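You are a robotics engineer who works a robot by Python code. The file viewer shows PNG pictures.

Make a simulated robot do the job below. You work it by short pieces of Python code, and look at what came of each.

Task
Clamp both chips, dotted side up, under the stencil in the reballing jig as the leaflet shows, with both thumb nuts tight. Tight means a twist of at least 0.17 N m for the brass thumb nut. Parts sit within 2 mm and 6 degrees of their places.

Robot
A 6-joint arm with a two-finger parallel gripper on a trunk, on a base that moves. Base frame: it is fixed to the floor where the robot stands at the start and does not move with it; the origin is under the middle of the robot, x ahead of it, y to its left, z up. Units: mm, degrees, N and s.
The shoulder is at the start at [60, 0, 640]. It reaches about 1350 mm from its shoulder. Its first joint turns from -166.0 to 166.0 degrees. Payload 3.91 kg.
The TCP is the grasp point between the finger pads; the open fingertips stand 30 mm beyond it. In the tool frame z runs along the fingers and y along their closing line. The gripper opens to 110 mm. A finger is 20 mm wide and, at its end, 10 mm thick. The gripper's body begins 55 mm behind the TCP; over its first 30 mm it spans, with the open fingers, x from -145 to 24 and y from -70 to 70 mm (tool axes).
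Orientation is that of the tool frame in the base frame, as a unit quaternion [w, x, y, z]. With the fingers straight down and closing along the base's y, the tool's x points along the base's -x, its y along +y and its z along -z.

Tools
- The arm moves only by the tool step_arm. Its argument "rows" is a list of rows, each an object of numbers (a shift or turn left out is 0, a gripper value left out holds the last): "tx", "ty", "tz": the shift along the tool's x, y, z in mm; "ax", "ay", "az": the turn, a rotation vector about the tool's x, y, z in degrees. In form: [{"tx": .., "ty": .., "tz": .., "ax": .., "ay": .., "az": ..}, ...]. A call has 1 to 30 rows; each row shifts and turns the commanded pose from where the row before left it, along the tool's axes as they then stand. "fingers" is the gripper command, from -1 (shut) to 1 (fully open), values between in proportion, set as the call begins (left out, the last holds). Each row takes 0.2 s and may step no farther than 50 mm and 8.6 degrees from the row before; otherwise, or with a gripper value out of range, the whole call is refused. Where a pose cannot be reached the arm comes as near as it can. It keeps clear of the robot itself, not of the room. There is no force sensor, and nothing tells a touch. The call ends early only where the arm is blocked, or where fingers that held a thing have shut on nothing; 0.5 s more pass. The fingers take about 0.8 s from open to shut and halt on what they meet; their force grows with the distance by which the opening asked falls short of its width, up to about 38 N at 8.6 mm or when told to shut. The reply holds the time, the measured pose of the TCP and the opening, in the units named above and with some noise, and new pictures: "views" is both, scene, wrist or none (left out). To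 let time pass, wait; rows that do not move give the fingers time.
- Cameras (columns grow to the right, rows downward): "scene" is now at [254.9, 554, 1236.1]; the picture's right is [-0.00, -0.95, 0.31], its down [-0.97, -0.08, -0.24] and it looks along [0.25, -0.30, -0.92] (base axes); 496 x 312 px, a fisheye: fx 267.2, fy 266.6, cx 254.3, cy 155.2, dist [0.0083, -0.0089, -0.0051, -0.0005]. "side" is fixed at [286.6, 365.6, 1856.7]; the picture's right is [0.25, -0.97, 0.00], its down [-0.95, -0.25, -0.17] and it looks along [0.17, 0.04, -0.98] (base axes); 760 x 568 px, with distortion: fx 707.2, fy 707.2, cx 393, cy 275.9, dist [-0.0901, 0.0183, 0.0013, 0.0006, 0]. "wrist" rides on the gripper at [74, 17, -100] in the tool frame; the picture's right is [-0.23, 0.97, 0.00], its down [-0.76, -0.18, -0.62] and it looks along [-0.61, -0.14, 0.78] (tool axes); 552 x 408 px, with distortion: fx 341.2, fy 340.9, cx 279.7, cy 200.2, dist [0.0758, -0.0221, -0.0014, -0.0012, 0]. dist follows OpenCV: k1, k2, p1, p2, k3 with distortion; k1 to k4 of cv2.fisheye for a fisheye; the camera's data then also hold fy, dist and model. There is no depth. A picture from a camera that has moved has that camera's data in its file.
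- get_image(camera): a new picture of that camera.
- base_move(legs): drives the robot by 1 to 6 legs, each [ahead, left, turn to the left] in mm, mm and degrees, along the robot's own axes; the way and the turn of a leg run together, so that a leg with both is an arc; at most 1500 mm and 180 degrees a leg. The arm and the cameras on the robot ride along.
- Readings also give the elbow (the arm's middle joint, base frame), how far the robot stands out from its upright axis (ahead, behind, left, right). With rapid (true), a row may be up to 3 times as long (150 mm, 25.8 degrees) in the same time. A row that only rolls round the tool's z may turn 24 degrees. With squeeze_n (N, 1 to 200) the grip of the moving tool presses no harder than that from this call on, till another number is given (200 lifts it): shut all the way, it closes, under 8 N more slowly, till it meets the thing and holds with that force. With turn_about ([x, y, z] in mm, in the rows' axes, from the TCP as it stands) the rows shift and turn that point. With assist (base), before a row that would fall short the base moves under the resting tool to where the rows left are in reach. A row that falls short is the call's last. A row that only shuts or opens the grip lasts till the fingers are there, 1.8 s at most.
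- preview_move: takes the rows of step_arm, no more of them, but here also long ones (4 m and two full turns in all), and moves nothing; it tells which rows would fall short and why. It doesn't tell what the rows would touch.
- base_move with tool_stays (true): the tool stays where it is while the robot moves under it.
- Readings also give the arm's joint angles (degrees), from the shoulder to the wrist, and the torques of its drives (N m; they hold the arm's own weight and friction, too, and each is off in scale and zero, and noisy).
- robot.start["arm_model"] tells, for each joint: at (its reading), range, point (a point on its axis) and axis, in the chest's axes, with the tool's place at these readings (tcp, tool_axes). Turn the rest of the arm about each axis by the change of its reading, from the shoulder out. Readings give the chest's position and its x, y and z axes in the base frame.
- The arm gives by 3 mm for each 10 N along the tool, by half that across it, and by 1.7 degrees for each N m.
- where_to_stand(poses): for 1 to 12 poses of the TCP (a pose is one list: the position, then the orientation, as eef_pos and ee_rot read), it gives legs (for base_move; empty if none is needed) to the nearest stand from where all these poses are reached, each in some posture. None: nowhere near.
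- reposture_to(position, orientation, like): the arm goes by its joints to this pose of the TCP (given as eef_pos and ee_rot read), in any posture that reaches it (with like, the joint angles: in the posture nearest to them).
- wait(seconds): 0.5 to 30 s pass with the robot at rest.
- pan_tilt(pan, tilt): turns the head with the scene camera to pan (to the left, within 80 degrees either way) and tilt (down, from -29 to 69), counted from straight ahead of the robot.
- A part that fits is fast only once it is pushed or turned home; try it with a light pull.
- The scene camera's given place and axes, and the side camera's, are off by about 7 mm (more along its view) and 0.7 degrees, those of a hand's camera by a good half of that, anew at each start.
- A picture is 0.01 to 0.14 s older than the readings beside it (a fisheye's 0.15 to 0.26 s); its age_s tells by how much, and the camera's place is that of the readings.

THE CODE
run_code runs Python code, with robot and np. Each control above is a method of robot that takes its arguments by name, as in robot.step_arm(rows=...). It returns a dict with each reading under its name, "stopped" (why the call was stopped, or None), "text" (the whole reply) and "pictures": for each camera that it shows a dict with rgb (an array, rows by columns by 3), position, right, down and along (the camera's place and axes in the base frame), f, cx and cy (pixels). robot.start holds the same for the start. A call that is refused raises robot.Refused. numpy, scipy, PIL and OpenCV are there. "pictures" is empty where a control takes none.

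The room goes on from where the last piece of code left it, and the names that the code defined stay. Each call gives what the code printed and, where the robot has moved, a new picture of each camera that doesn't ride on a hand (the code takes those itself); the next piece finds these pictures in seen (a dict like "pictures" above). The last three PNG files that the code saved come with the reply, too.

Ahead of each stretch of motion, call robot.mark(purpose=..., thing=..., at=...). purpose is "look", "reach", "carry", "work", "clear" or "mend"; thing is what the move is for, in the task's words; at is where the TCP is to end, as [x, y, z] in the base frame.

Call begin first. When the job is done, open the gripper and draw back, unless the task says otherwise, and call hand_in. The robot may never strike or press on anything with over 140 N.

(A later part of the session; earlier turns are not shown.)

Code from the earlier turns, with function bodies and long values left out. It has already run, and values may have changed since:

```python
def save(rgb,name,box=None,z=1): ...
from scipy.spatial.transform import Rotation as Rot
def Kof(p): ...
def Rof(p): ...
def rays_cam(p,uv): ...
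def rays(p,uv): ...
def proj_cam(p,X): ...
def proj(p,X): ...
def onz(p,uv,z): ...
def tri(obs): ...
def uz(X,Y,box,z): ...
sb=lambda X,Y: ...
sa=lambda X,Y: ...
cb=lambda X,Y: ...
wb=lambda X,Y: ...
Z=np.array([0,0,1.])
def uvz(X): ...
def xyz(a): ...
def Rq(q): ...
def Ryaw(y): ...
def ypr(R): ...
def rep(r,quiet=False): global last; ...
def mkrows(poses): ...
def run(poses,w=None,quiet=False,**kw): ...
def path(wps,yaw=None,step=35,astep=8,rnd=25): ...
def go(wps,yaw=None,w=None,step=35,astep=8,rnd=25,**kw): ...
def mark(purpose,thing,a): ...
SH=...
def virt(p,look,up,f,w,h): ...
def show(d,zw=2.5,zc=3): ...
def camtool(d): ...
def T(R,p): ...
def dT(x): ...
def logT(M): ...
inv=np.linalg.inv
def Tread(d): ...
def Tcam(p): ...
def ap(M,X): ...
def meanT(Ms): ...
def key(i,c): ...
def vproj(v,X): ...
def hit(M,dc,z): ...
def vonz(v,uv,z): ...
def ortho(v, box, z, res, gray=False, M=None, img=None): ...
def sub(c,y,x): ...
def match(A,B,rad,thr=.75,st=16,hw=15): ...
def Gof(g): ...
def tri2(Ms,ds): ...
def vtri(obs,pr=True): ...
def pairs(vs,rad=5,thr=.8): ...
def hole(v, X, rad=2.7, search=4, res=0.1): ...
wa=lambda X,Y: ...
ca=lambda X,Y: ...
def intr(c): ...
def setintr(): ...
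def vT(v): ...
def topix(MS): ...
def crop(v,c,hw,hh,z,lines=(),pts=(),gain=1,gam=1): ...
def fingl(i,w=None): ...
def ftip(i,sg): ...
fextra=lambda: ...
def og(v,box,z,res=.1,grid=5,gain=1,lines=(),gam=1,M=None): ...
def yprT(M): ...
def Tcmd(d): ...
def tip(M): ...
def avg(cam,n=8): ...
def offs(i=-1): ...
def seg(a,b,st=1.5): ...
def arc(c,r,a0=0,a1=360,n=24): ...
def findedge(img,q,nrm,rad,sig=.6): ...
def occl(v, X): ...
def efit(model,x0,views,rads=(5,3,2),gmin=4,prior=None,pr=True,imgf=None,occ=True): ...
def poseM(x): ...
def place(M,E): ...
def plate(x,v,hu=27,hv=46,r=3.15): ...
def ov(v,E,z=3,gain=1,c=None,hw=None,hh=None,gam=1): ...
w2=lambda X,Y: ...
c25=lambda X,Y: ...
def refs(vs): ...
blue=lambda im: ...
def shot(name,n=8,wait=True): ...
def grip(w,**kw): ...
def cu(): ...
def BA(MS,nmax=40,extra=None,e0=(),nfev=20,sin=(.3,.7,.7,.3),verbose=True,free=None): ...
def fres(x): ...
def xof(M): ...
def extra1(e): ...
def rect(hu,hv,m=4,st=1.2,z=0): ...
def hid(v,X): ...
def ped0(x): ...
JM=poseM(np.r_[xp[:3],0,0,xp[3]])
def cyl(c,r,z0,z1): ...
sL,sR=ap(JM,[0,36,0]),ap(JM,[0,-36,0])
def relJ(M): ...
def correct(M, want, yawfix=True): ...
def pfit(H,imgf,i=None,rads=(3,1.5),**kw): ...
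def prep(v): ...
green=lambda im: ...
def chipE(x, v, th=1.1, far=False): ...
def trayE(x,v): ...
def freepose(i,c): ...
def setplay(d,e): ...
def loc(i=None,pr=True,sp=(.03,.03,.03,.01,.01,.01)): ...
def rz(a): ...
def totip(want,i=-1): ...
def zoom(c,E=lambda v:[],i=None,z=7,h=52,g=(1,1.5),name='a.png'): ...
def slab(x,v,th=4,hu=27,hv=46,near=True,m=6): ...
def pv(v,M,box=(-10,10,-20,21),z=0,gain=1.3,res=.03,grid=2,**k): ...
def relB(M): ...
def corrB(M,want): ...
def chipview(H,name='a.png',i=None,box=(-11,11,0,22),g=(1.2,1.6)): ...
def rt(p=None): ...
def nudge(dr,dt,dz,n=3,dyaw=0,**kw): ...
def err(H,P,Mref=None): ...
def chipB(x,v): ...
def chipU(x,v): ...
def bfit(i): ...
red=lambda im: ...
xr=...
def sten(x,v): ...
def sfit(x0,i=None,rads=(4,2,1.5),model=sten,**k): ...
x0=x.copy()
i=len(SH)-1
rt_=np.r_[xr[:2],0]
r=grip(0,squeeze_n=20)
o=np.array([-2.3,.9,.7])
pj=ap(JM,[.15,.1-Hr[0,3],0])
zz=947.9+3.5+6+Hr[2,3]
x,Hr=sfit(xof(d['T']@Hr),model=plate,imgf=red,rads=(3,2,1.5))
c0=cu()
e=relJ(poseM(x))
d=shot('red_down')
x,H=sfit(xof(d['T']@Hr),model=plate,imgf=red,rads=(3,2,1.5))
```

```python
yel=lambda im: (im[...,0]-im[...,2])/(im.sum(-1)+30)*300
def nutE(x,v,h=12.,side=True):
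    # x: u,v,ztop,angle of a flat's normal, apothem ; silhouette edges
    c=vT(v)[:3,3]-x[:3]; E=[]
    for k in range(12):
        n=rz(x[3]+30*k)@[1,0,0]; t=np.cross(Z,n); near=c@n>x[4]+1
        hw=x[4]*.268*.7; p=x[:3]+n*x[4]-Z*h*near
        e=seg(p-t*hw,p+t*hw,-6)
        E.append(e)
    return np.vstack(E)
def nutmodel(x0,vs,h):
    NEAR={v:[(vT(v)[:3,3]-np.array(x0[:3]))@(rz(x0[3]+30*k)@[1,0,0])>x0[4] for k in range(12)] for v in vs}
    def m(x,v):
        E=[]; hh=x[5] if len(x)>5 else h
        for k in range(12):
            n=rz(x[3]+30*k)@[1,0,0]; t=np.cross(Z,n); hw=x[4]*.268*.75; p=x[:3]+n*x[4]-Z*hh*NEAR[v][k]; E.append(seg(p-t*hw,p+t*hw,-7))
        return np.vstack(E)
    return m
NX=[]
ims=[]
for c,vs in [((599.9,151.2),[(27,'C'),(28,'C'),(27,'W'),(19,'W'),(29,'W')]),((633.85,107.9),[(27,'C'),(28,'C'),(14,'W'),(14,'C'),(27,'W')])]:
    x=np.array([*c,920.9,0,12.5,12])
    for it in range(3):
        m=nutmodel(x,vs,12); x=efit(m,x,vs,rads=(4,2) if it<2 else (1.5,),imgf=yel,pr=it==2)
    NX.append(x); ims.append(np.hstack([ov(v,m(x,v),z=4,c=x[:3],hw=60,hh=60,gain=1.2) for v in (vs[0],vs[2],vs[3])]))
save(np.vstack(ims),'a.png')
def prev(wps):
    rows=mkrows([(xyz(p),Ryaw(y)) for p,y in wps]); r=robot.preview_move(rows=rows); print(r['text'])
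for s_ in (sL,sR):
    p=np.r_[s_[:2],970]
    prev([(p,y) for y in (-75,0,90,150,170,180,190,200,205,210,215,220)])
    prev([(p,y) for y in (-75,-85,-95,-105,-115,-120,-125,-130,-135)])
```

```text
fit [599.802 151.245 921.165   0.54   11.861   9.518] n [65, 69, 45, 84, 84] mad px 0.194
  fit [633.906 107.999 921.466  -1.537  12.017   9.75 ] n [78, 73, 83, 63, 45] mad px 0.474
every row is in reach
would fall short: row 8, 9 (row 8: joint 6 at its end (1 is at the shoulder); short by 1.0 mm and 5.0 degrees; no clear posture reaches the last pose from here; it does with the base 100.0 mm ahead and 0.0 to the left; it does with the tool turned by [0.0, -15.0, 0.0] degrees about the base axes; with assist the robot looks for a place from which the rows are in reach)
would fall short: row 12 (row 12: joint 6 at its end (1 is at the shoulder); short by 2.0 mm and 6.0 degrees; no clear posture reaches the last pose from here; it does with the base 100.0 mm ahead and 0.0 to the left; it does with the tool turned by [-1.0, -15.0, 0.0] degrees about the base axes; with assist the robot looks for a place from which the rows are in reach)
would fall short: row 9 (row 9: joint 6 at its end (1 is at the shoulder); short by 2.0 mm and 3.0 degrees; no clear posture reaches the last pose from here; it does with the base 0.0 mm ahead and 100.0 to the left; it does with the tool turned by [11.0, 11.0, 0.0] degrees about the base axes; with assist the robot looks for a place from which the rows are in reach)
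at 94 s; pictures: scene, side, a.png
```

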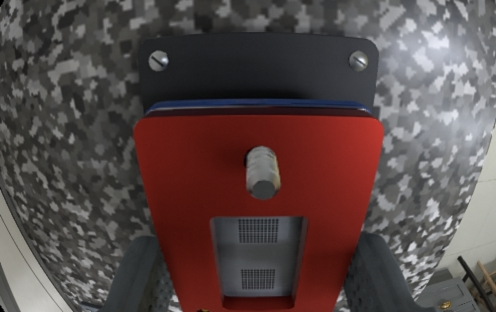

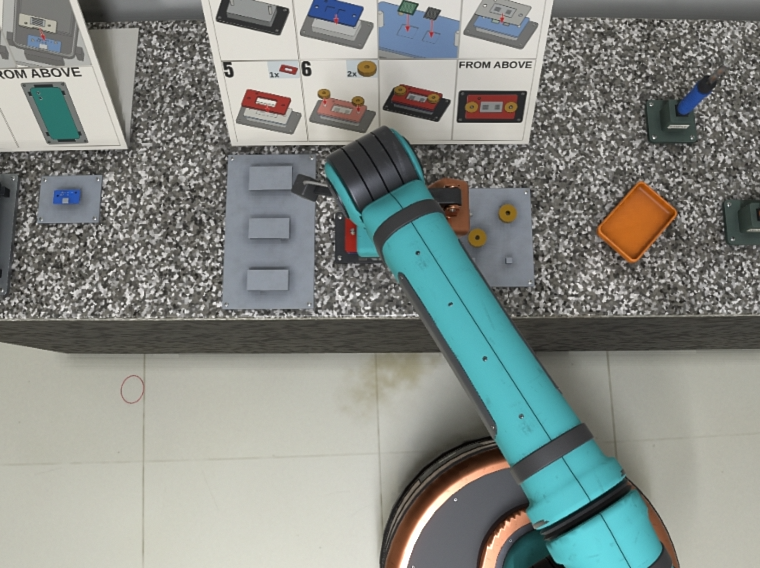

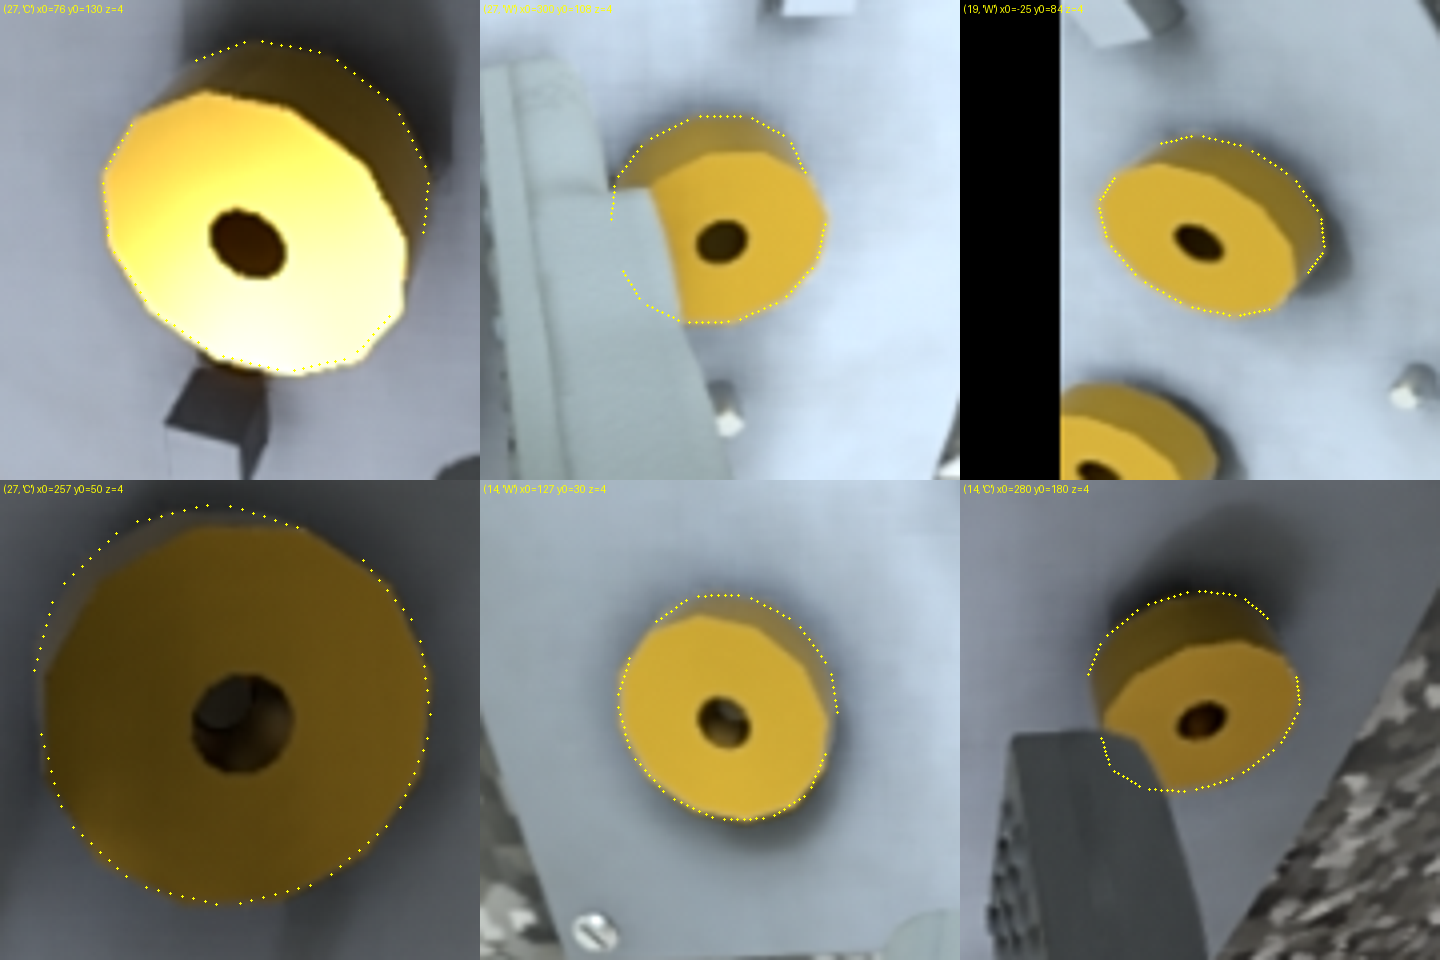

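```python
vs=[(27,'C'),(28,'C'),(14,'W'),(14,'C'),(27,'W')]; x=NX[1].copy(); x[3]=13.5
for it in range(3): m=nutmodel(x,vs,12); x=efit(m,x,vs,rads=(3,1.5),imgf=yel,pr=it==2)
NX[1]=x; XR=xof(SH[46]['T']@Hr)
mark('clear','red frame',cu()+[0,0,30])
grip(62,quiet=True)
go([cu()+[0,0,30]],step=20,quiet=True)
o=np.array([-2.2,1.,.7]); n1=np.r_[NX[0][:2],0]; mark('reach','brass thumb nut',n1+[0,0,943])
go([cu()+[0,-25,14],n1+[0,0,1000]-o,n1+[0,0,960]-o],yaw=46,w=32,step=25,astep=8.4,rnd=25)
d=shot('nut1_hover'); loc(); show(d,2,2.5)
def nfit(x0,i=None,rads=(3,1.5),img=None,h=9.6,top=False):
    i=len(SH)-1 if i is None else i; vs=[(i,'W'),(i,'C')]; x=np.array(x0[:5],float)
    for it in range(2): m=nutmodel(x,vs,h); x=efit(m,x,vs,rads=rads,imgf=yel,pr=it==1)
    print('nut in tool',ap(inv(SH[i]['T']),x[:3]),'flat vs fingers',(x[3]+15.5-yprT(SH[i]['T'])[0]+15)%30-15)
    if img: zoom(x[:3],lambda v:m(x,v),i=i,z=5,h=72,name=img,g=(1,1.3))
    return x
xn=nfit(NX[0],img='c.png')
```

```text
fit [633.81  107.952 921.433  14.713  11.991   9.581] n [73, 79, 84, 66, 43] mad px 0.182
t 99.2 stop None uvz [598.865 150.743 960.5  ] err [-3.137  0.498  1.2  ] ypr [46.156 -0.114 -0.015] w 32.1
   q [-32.8, -2.7, 0.0, 104.5, -0.1, 78.2, -13.3] tau [-0.74, -23.09, -0.93, -25.27, -0.04, 0.08, -0.07]
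t 99.7 stop None uvz [598.865 150.743 960.5  ] err [-3.137  0.498  1.2  ] ypr [46.006 -0.114 -0.015] w 32.1
   q [-32.8, -2.7, 0.0, 104.5, 0.0, 78.1, -13.2] tau [-0.43, -23.91, -0.66, -24.85, 0.03, -0.05, -0.14]
shot 47 nut1_hover
loc px 0.037 {'W': 1102, 'C': 1298} tip [599.824 151.626 929.759] ypr [46.031  0.009 -0.111] tip-cmd [-2.178  1.381  0.459] vs reading [ 0.954  0.942 -0.741] play [ 0.058  0.101  0.13  -0.007 -0.018 -0.015]
  fit [599.869 151.22  921.2     0.256  11.904] n [84, 84] mad px 0.143
nut in tool [ 0.16  -0.358 38.56 ] flat vs fingers -0.27477768134353653
at 100 s; pictures: scene, side, a.png, b.png, c.png
```

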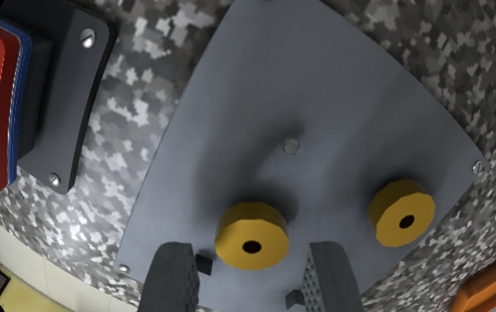

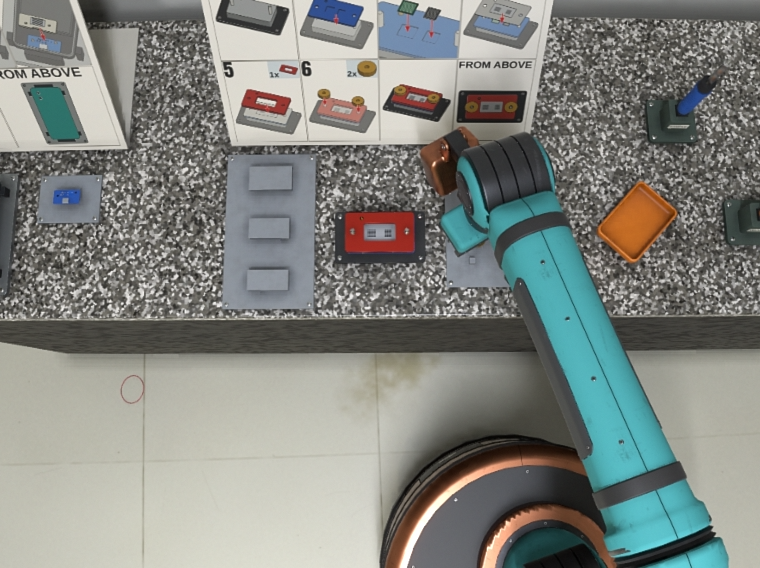

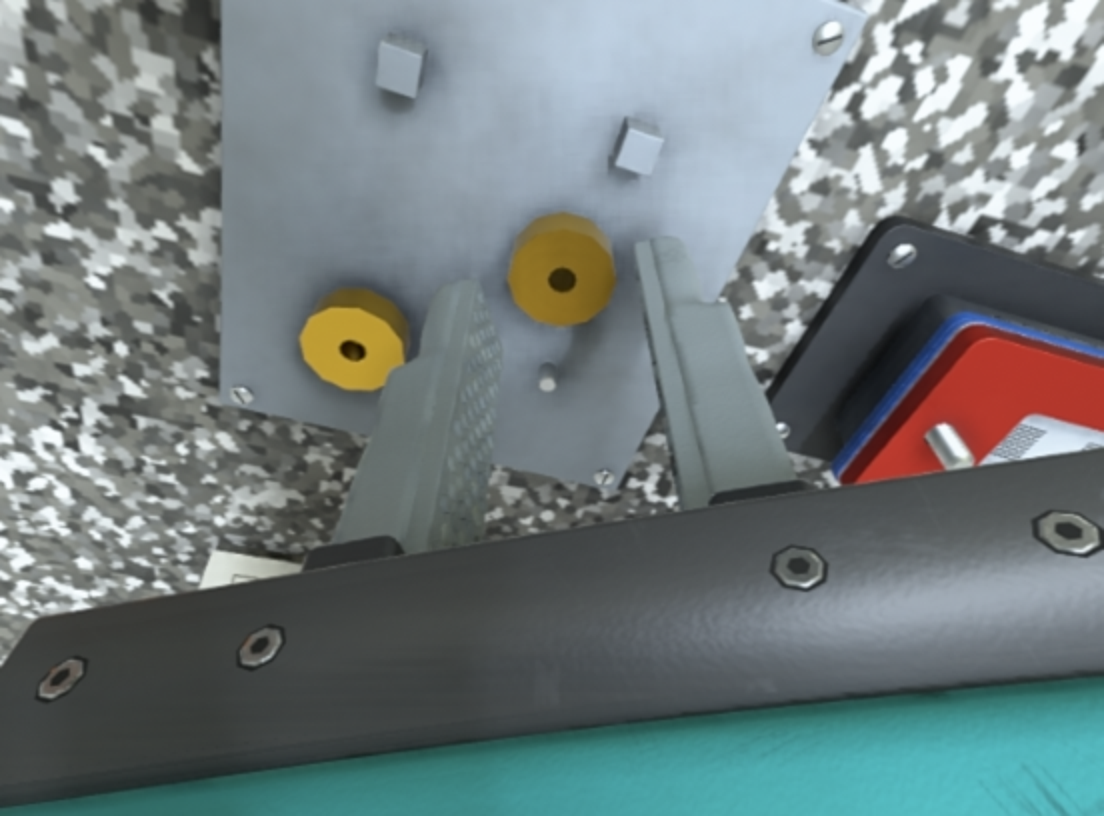

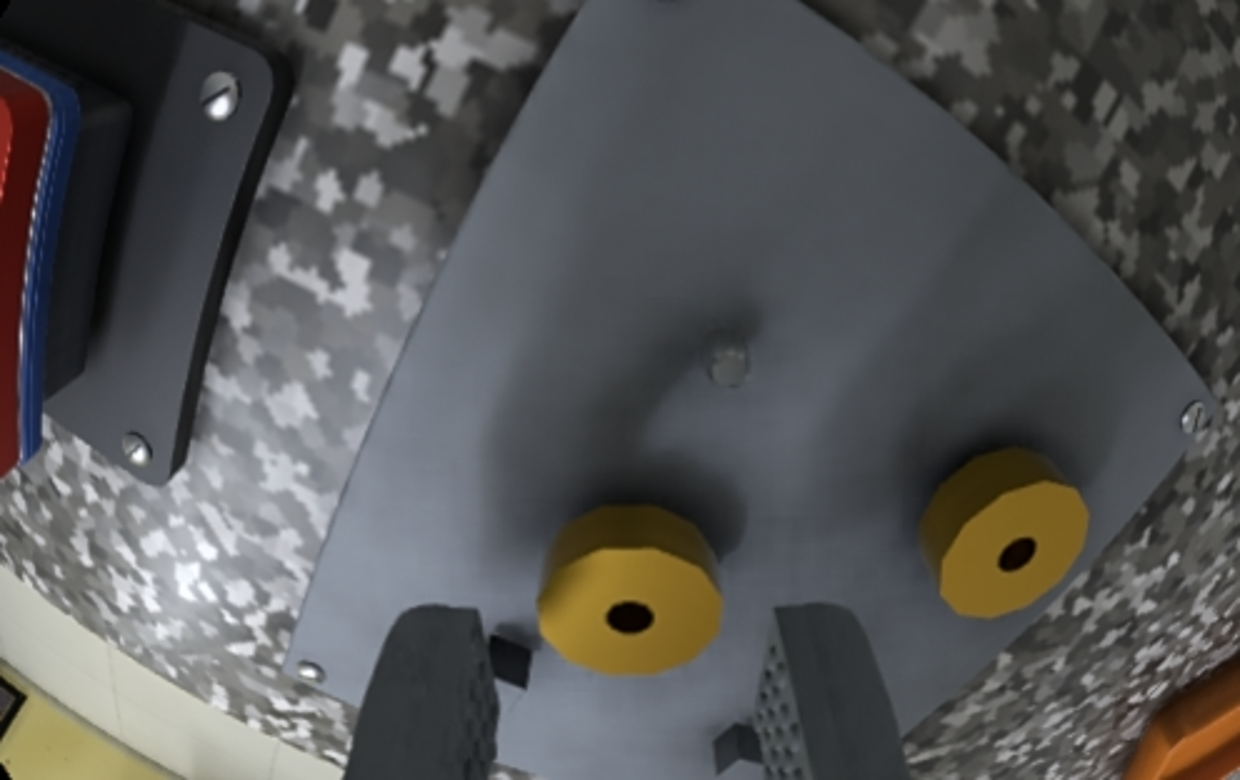

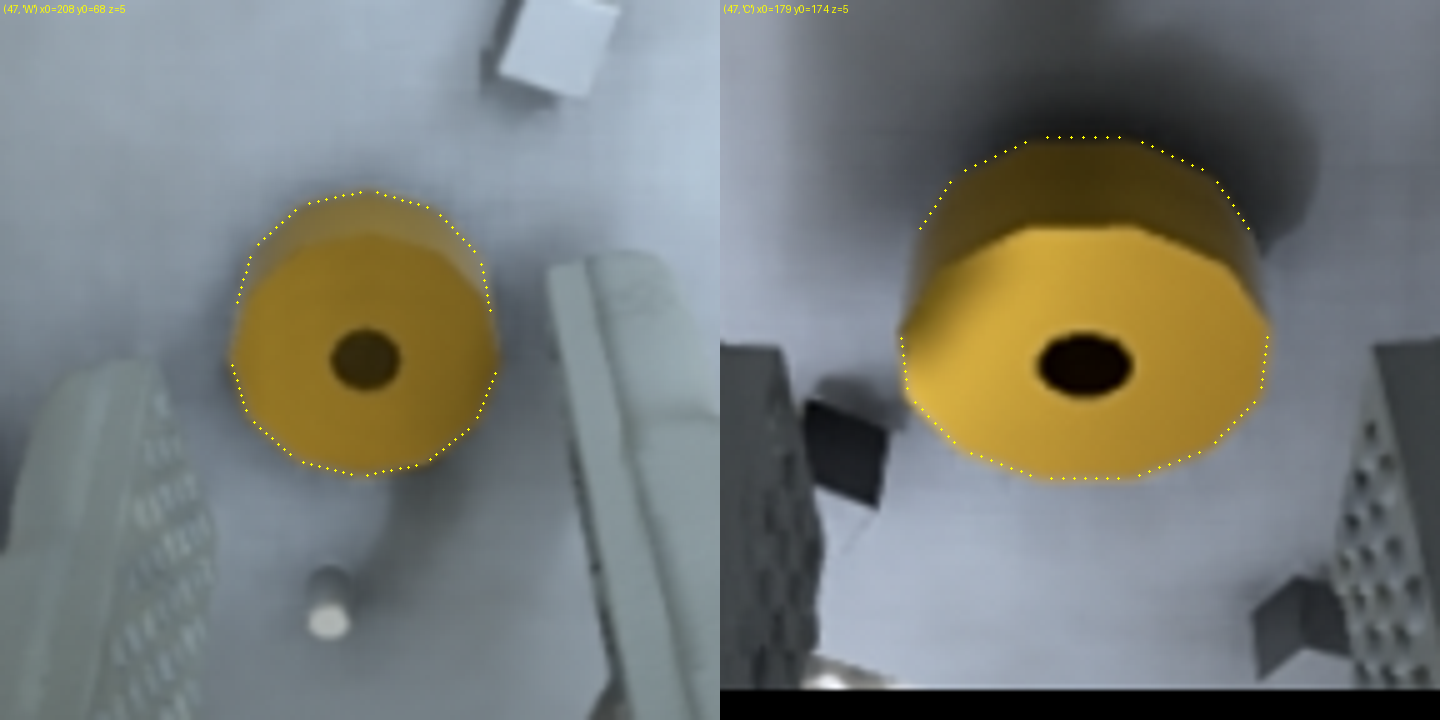

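```python
go([cu()+[0,-.2,-16.0]],step=5)
d=shot('nut1_low'); loc(); xn=nfit(xn)
e=ap(inv(d['T']),xn[:3])
if abs(e[0])<.45:
    r=grip(0,squeeze_n=15)
    d=shot('nut1_grip'); loc(); xn=nfit(xn,img='c.png')
```

```text
t 101.0 stop None uvz [598.8   152.006 944.1  ] err [-3.202  1.961  0.8  ] ypr [46.006 -0.227 -0.03 ] w 32.1
   q [-32.9, -2.4, 0.0, 106.0, -0.1, 76.4, -13.1] tau [-0.29, -24.36, -1.12, -24.57, -0.03, -0.09, -0.01]
t 101.5 stop None uvz [598.773 151.91  944.2  ] err [-3.228  1.865  0.9  ] ypr [46.006 -0.114 -0.015] w 32.1
   q [-32.9, -2.4, 0.0, 106.0, 0.0, 76.4, -13.1] tau [-0.76, -23.69, -0.61, -24.82, -0.04, 0.0, -0.12]
shot 48 nut1_low
loc px 0.038 {'W': 827, 'C': 699} tip [599.501 152.391 912.91 ] ypr [46.016  0.005 -0.117] tip-cmd [-2.5    2.346 -0.39 ] vs reading [ 0.725  0.543 -1.29 ] play [ 0.028  0.139  0.14  -0.01  -0.027 -0.016]
  fit [599.869 151.288 921.157   0.845  11.964] n [80, 76] mad px 0.142
nut in tool [ 0.251 -1.152 21.756] flat vs fingers 0.3295024129053843
t 102.3 stop None uvz [599.212 151.996 944.5  ] err [-2.79  1.95  1.2 ] ypr [45.901  0.212  0.143] w 24.1
   q [-32.8, -2.5, 0.0, 106.1, 0.0, 76.1, -13.2] tau [-0.09, -23.4, -1.07, -25.0, 0.12, -0.09, -0.08]
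t 102.8 stop None uvz [599.308 151.969 944.4  ] err [-2.693  1.924  1.1  ] ypr [45.901  0.212  0.143] w 24.3
   q [-32.8, -2.5, 0.0, 106.1, 0.0, 76.1, -13.2] tau [-0.48, -23.96, -1.01, -24.91, -0.02, 0.01, -0.04]
shot 49 nut1_grip
loc px 0.039 {'W': 856, 'C': 711} tip [600.139 152.58  913.1  ] ypr [46.017  0.293  0.039] tip-cmd [-1.863  2.535 -0.2  ] vs reading [ 0.677  0.591 -1.3  ] play [ 0.024  0.134  0.148 -0.009 -0.028 -0.016]
  fit [599.524 152.363 921.613   1.372  11.938] n [62, 54] mad px 0.133
nut in tool [ 0.599  0.109 21.484] flat vs fingers 0.8543426367346285
at 103 s; pictures: scene, side, c.png
```

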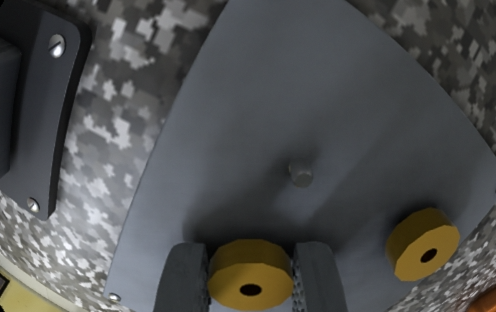

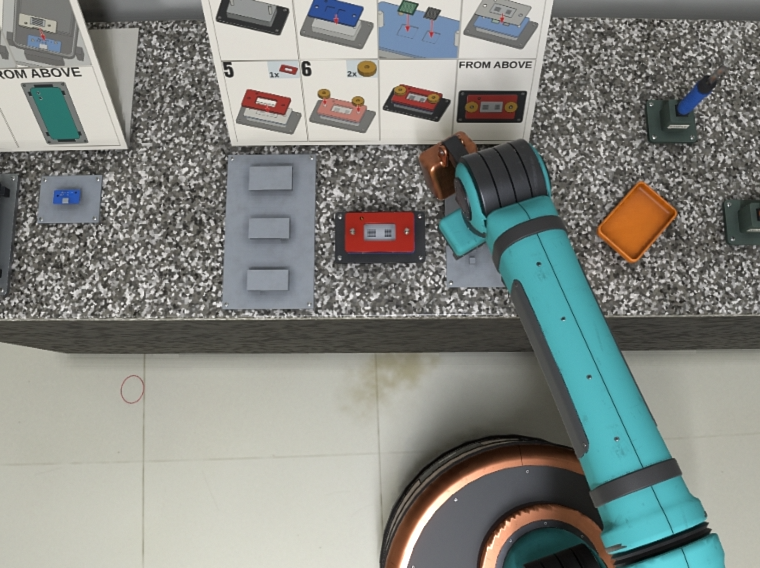

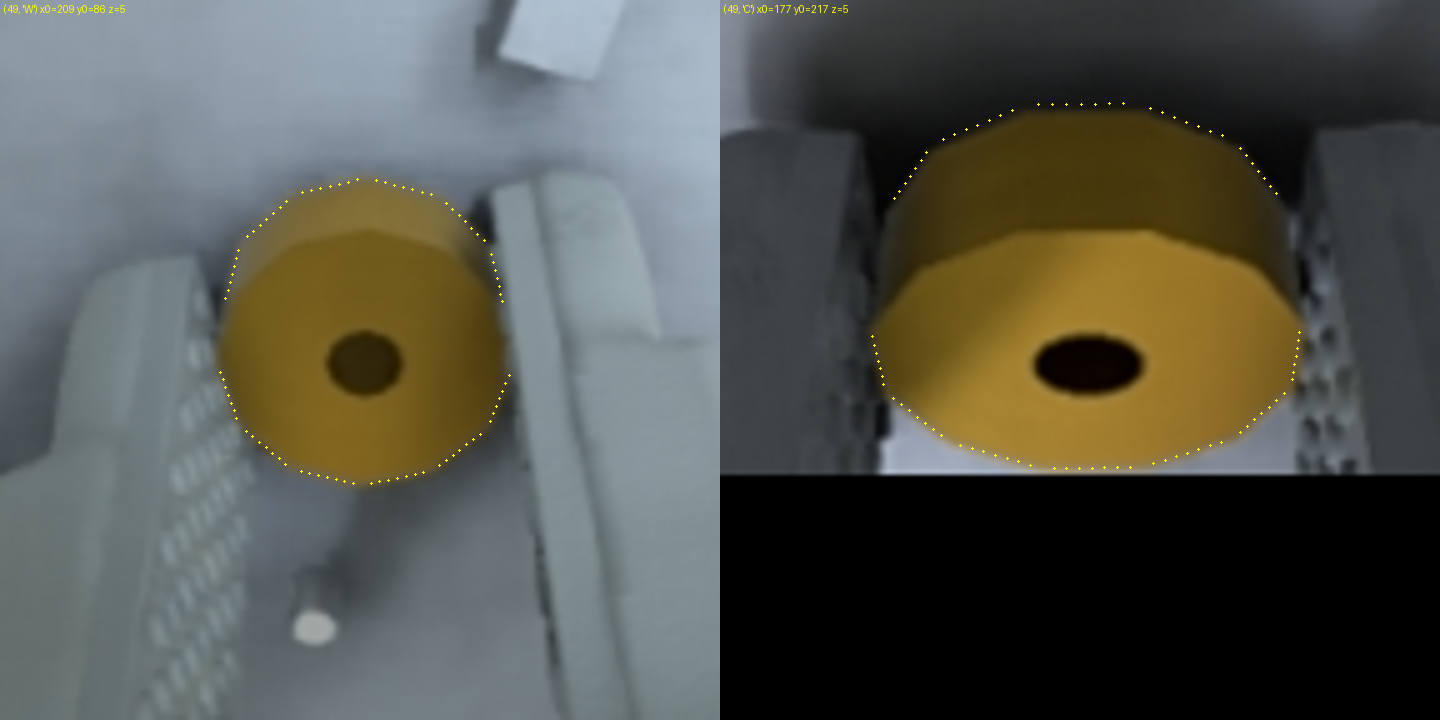

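```python
o=np.array([-2.3,1.1,.5]); ps=np.r_[sL[:2],0]; mark('carry','brass thumb nut',ps+[0,0,978])
c0=cu()
go([c0+[0,-.4,22]],step=11,quiet=True)
go([c0+[0,0,62],ps+[0,0,1008]-o,ps+[0,0,992]-o],yaw=211,step=25,astep=8.4,rnd=25)
d=shot('nut1_over'); loc(sp=(.1,.1,.1,.03,.03,.03)); show(d,2,2.5)
xn=nfit([*ap(d['T'],[.4,0,21.7]),211-15.5,11.95],img='c.png'); print(xn[:3]-sL)
```

```text
t 108.7 stop None uvz [605.581 318.655 991.   ] err [-1.863  0.582 -0.5  ] ypr [-149.259    0.       0.   ] w 24.3
   q [-47.0, 4.2, 0.0, 93.7, 0.0, 82.0, -163.8] tau [-0.2, -30.77, -0.79, -25.29, 0.05, 0.3, -0.09]
t 109.2 stop None uvz [605.678 318.628 990.9  ] err [-1.767  0.556 -0.6  ] ypr [-149.259    0.       0.   ] w 24.3
   q [-47.0, 4.2, 0.0, 93.7, 0.0, 82.0, -163.7] tau [-0.59, -31.19, -1.2, -24.86, 0.01, 0.21, -0.03]
shot 50 nut1_over
loc px 0.037 {'W': 646, 'C': 1627} tip [606.011 318.472 960.876] ypr [-149.297   -0.077    0.07 ] tip-cmd [-1.434  0.4   -0.624] vs reading [ 0.373 -0.192 -0.024] play [-0.268  0.092  0.02   0.017  0.1   -0.07 ]
  fit [607.061 318.6   969.538 194.841  11.814] n [55, 59] mad px 0.276
nut in tool [ 1.038  0.139 21.337] flat vs fingers -0.3618578126123566
[ 1.916 -0.572 43.682]
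at 109 s; pictures: scene, side, a.png, b.png, c.png
```

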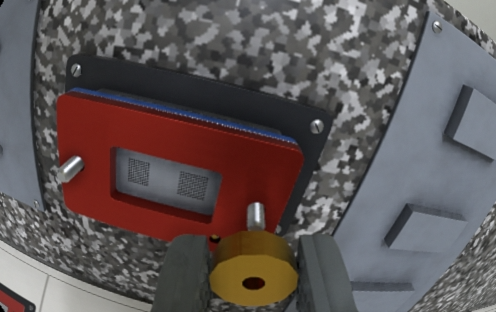

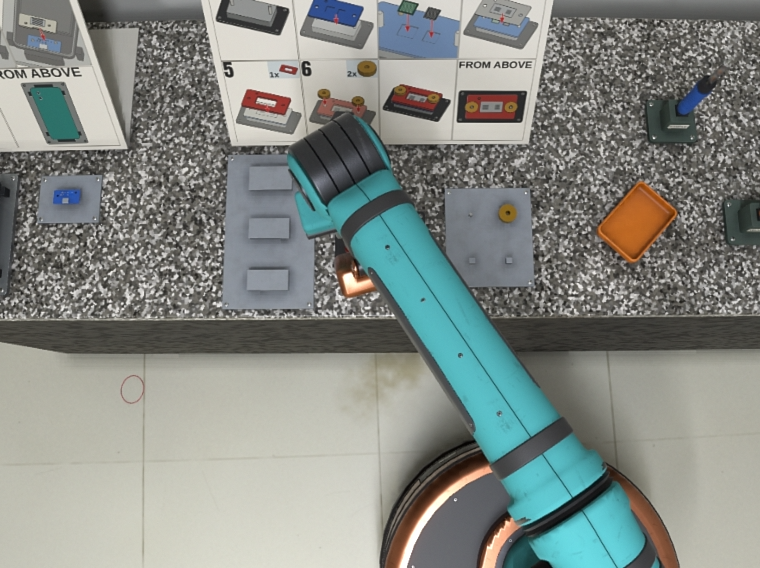

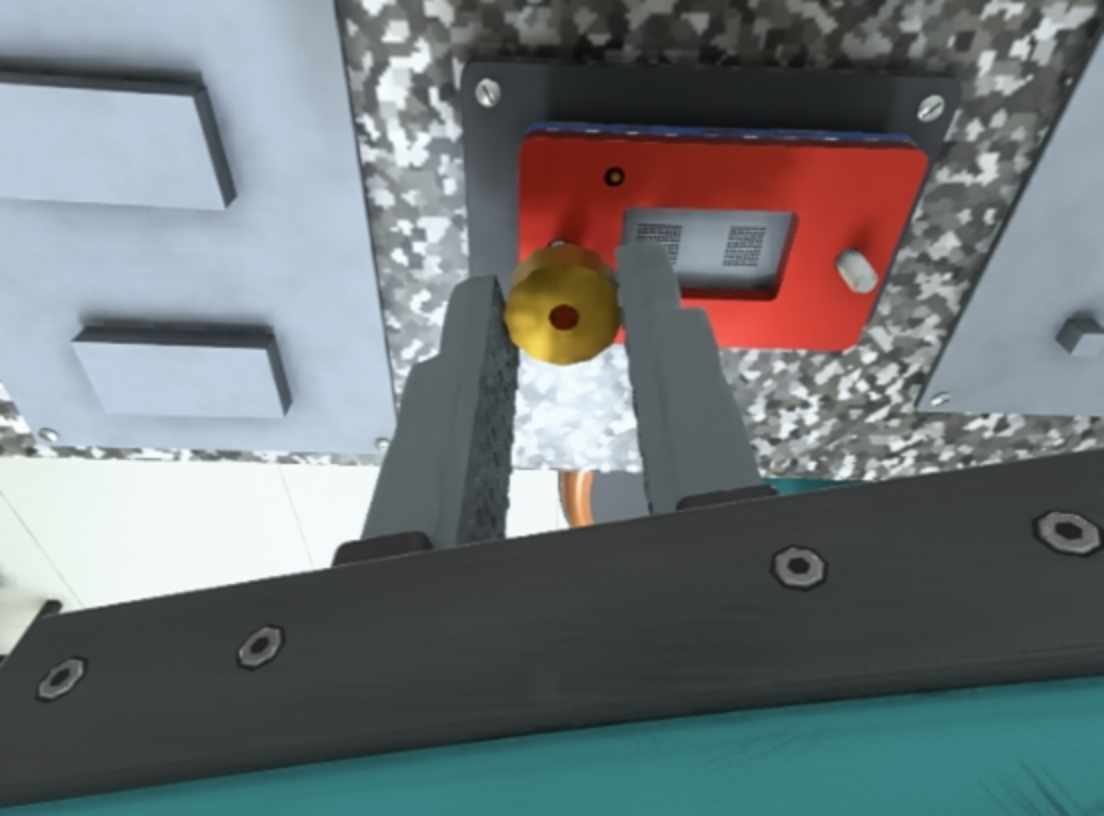

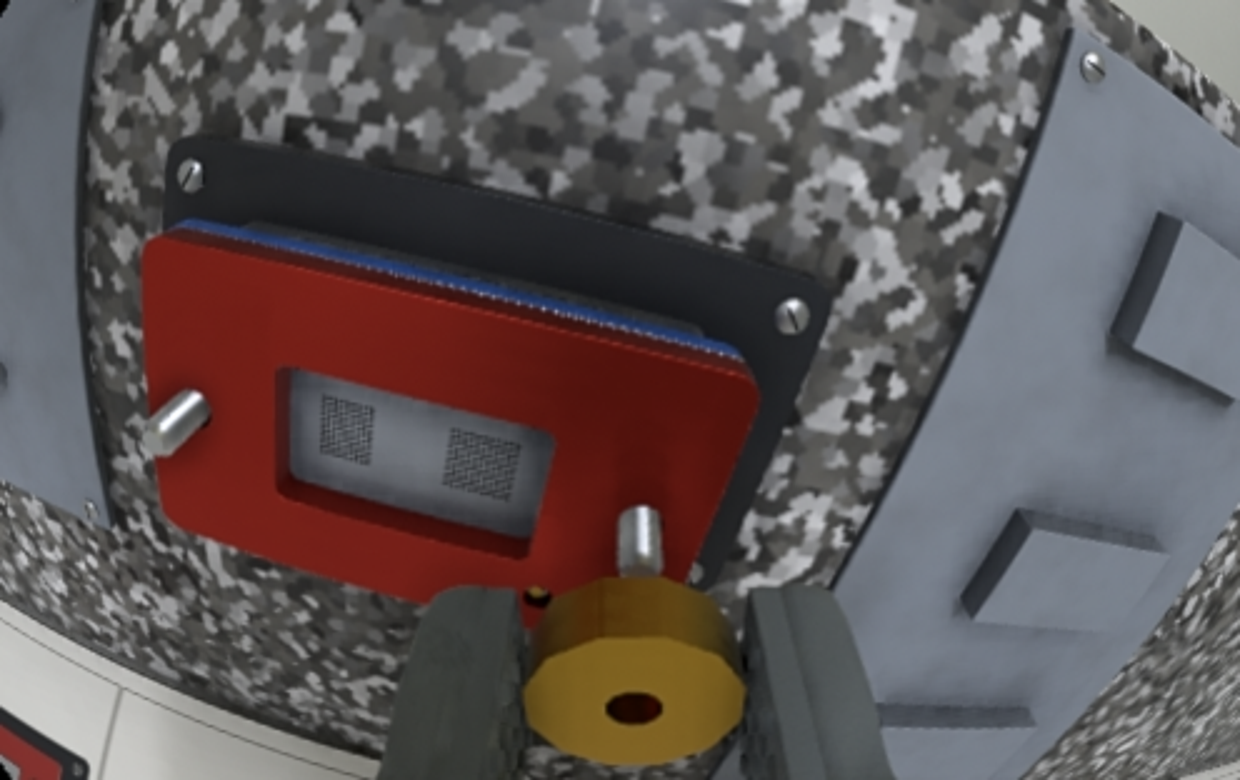

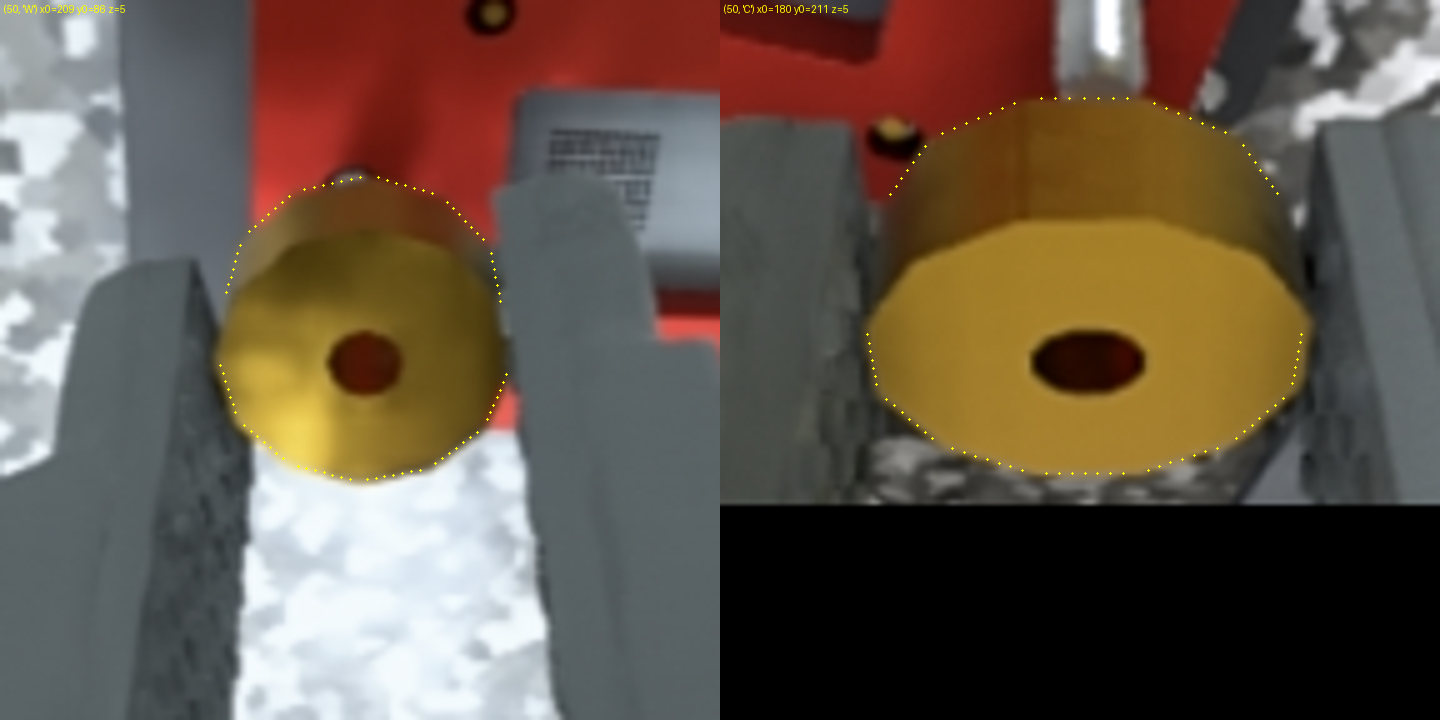

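```python
def nut6(x0,vs,h=9.0,a=12.0,rh=3.0):
    M0=T(Rot.from_euler('xy',x0[3:5],degrees=True).as_matrix()@rz(x0[5]),x0[:3]); EE={}
    for v in vs:
        c=ap(inv(M0),vT(v)[:3,3]); E=[arc([0,0,0],rh,0,360,24)]
        for k in range(12):
            n=rz(30*k)@[1,0,0]; t=np.cross(Z,n); hw=a*.268*.75
            if abs(c@n-a)>8 or c@n<a: E.append(seg(n*a-t*hw,n*a+t*hw,-7))
            if c@n>a+8: E.append(seg(n*a-t*hw-Z*h,n*a+t*hw-Z*h,-7))
        EE[v]=np.vstack(E)
    def m(x,v):
        E=EE[v].copy()
        if len(x)>6: E[:,2]*=x[6]/h; E[24:,:2]*=x[7]/a; E[:24,:2]*=x[8]/rh
        return place(NM(x),E)
    return m
def NM(x): return T(Rot.from_euler('xy',x[3:5],degrees=True).as_matrix()@rz(x[5]),x[:3])
sq=lambda im: np.sqrt(np.maximum(im,0)+4)*16
def n6(x0,i=None,free=False,img=None,rads=(3,2,1.2),**k):
    i=len(SH)-1 if i is None else i; vs=[(i,'W'),(i,'C')]; m=nut6(x0,vs,**k)
    x=efit(m,list(x0[:6])+([9,12,3] if free else []),vs,rads=rads,imgf=sq,gmin=2.5); H=inv(SH[i]['T'])@NM(x)
    print(i,'top in tool',H[:3,3],'axis lean in tool',np.degrees(H[:2,2]),'flat vs fingers %.2f'%((x[5]+15.5-yprT(SH[i]['T'])[0]+15)%30-15))
    if img: zoom(x[:3],lambda v:m(x,v),i=i,z=7,h=52,name=img,g=(1.2,1.5))
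    return x,H
n6([599.87,151.29,921.16,0,0,.5],48,True)
n6([599.5,152.36,921.6,0,0,.5],49,True,img='b.png')
x6,Hn=n6([*xn[:3],0,0,xn[3]],50,True,img='a.png')
print(ap(inv(SH[47]['T']),[599.8,151.2,908]))
save(np.hstack([crop((50,'S'),(490,235),50,50,6,gain=1.2),crop((50,'W'),(520,160),50,50,6)]),'c.png')
```

```text
fit [599.78  151.202 921.      0.215   0.039   0.482   9.093  12.076   3.076] n [135, 134] mad px 0.127
48 top in tool [ 0.371 -1.181 21.912] axis lean in tool [ 0.13  -0.308] flat vs fingers -0.03
  fit [599.417 152.21  921.519   0.757  -0.189   0.807   9.074  12.082   3.068] n [116, 110] mad px 0.104
49 top in tool [ 0.77   0.031 21.577] axis lean in tool [ 0.275 -0.671] flat vs fingers 0.29
  fit [606.93  318.674 969.46   -0.608  -0.271 195.166   9.098  12.059   3.055] n [111, 120] mad px 0.202
50 top in tool [ 0.932  0.033 21.415] axis lean in tool [-0.158 -0.746] flat vs fingers -0.04
[ 0.219 -0.317 51.76 ]
at 109 s; pictures: b.png, a.png, c.png
```

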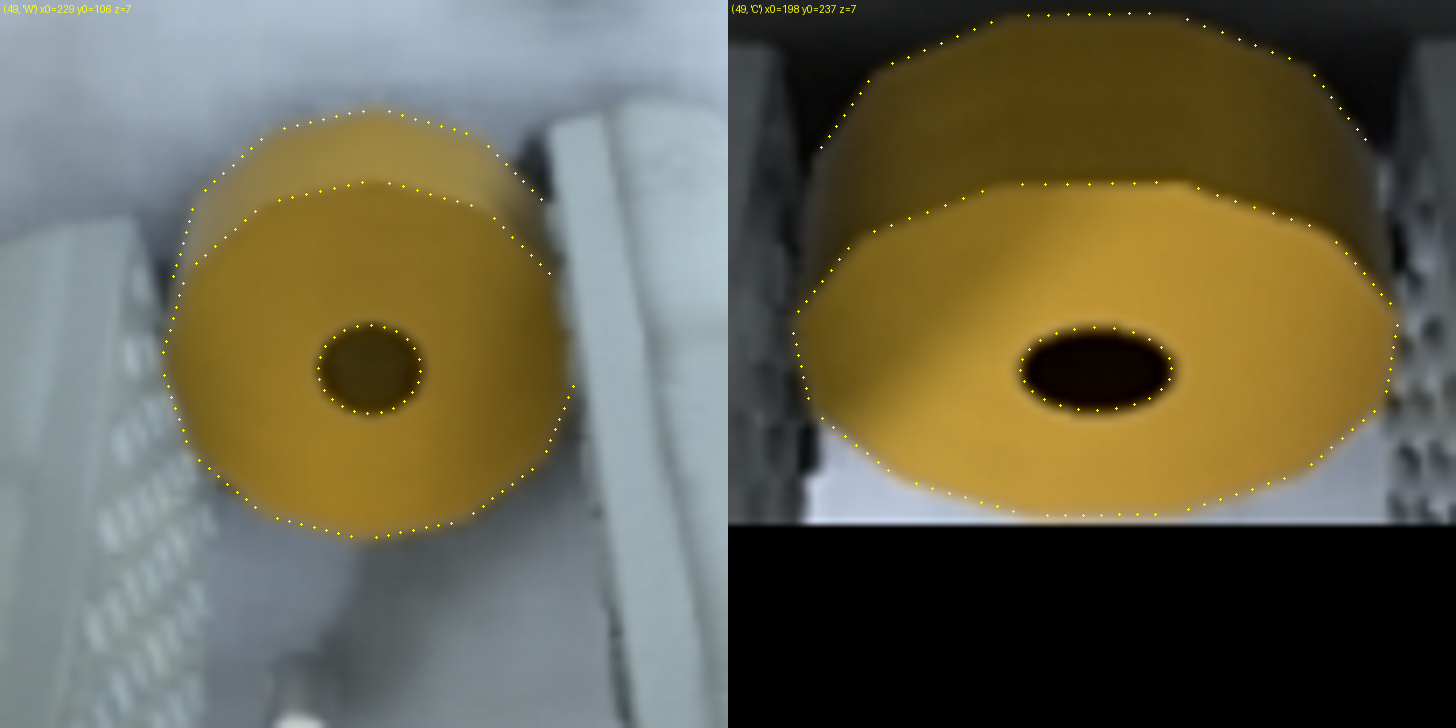

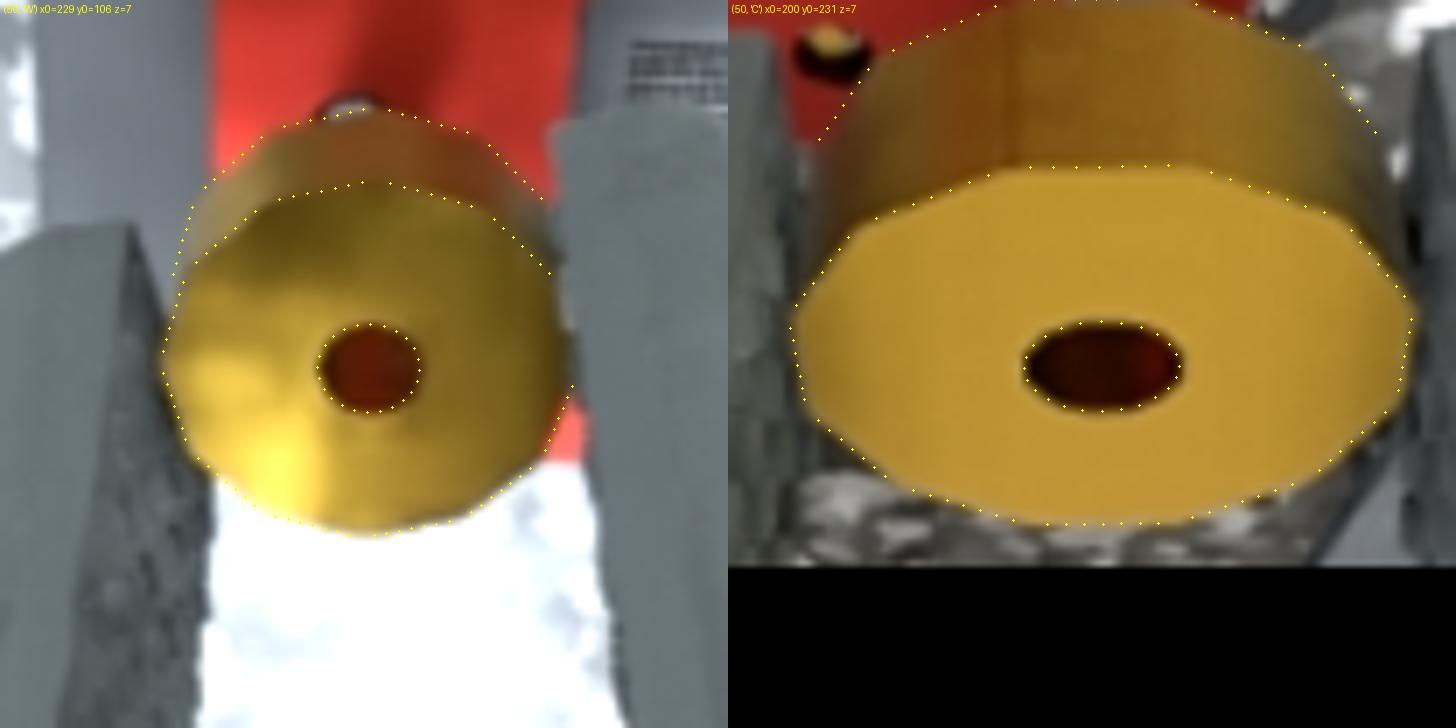

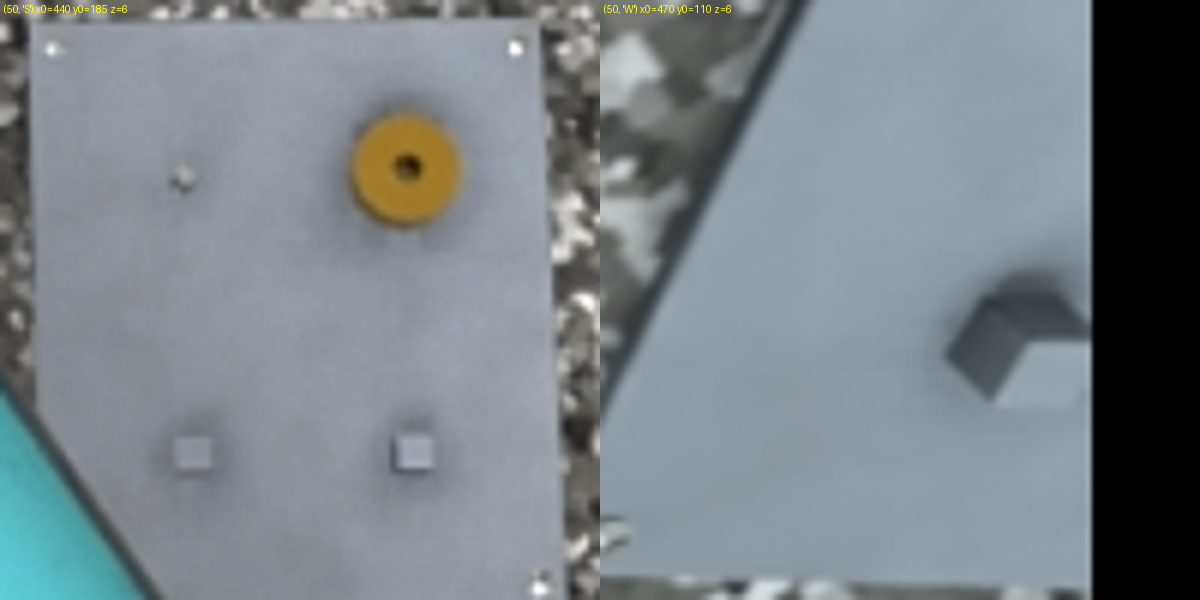

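```python
stm=lambda x,v: arc(x[:3],x[3],0,360,24)
tL=efit(stm,[*sL[:2],947.9,1.95],[(13,'W'),(41,'W'),(46,'W'),(19,'C'),(19,'W'),(11,'W')],rads=(1.5,1),occ=False)
tR=efit(stm,[*sR[:2],947.9,1.95],[(13,'C'),(41,'C'),(46,'C'),(29,'W'),(29,'C'),(11,'C'),(35,'C')],rads=(1.5,1),occ=False)
ims=[ov(v,stm(t,v),z=10,c=t[:3],hw=18,hh=18,gain=g) for v,t,g in [((13,'W'),tL,1),((46,'W'),tL,1),((19,'C'),tL,1),((19,'W'),tL,1),((13,'C'),tR,1.5),((46,'C'),tR,1.5),((29,'W'),tR,1),((35,'C'),tR,1)]]
save(np.vstack([np.hstack(ims[:4]),np.hstack(ims[4:])]),'c.png')
NB=np.array([.87,.15,34.5])
def nerr(t):
    e=ap(SH[-1]['T'],NB)-t[:3]; r,tt=rt(); print('nut bottom - stud tip',e,'r,t %.2f %.2f'%(e@r,e@tt),'offs r,t %.2f %.2f'%(offs()@r,offs()@tt)); return e
e=nerr(tL)
p1=cu()-e*[.75,.6,1]+[0,0,1.3]
go([p1+[0,0,3],p1],step=3,rnd=2)
d=shot('nut1_1mm'); loc(sp=(.1,.1,.1,.03,.03,.03)); e=nerr(tL)
```

```text
fit [605.187 319.112 948.314   2.017] n [24, 24, 24, 24, 10, 24] mad px 0.089
  fit [604.633 247.214 948.217   2.002] n [24, 21, 22, 21, 24, 21, 24] mad px 0.198
nut bottom - stud tip [ 1.697 -0.55   8.061] r,t 1.16 -1.35 offs r,t -1.02 1.09
t 110.3 stop None uvz [605.003 318.815 984.2  ] err [-1.169  0.412 -0.539] ypr [-149.259    0.       0.   ] w 24.3
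   q [-47.1, 4.1, 0.0, 94.4, 0.0, 81.3, -163.6] tau [-1.12, -32.36, -1.06, -25.11, -0.04, 0.17, -0.02]
t 110.8 stop None uvz [604.88  318.745 984.4  ] err [-1.292  0.343 -0.339] ypr [-149.259    0.       0.   ] w 24.3
   q [-47.1, 4.1, 0.0, 94.4, 0.0, 81.3, -163.6] tau [-0.24, -31.01, -0.9, -25.49, -0.02, 0.22, -0.12]
shot 51 nut1_1mm
loc px 0.035 {'W': 626, 'C': 1464} tip [604.517 319.132 954.219] ypr [-149.314   -0.083    0.081] tip-cmd [-1.655  0.729 -0.52 ] vs reading [-0.32   0.344 -0.181] play [-0.311  0.095  0.046  0.012  0.106 -0.08 ]
nut bottom - stud tip [0.203 0.11  1.404] r,t 0.23 -0.01 offs r,t -1.03 1.48
at 111 s; pictures: scene, side, c.png
```

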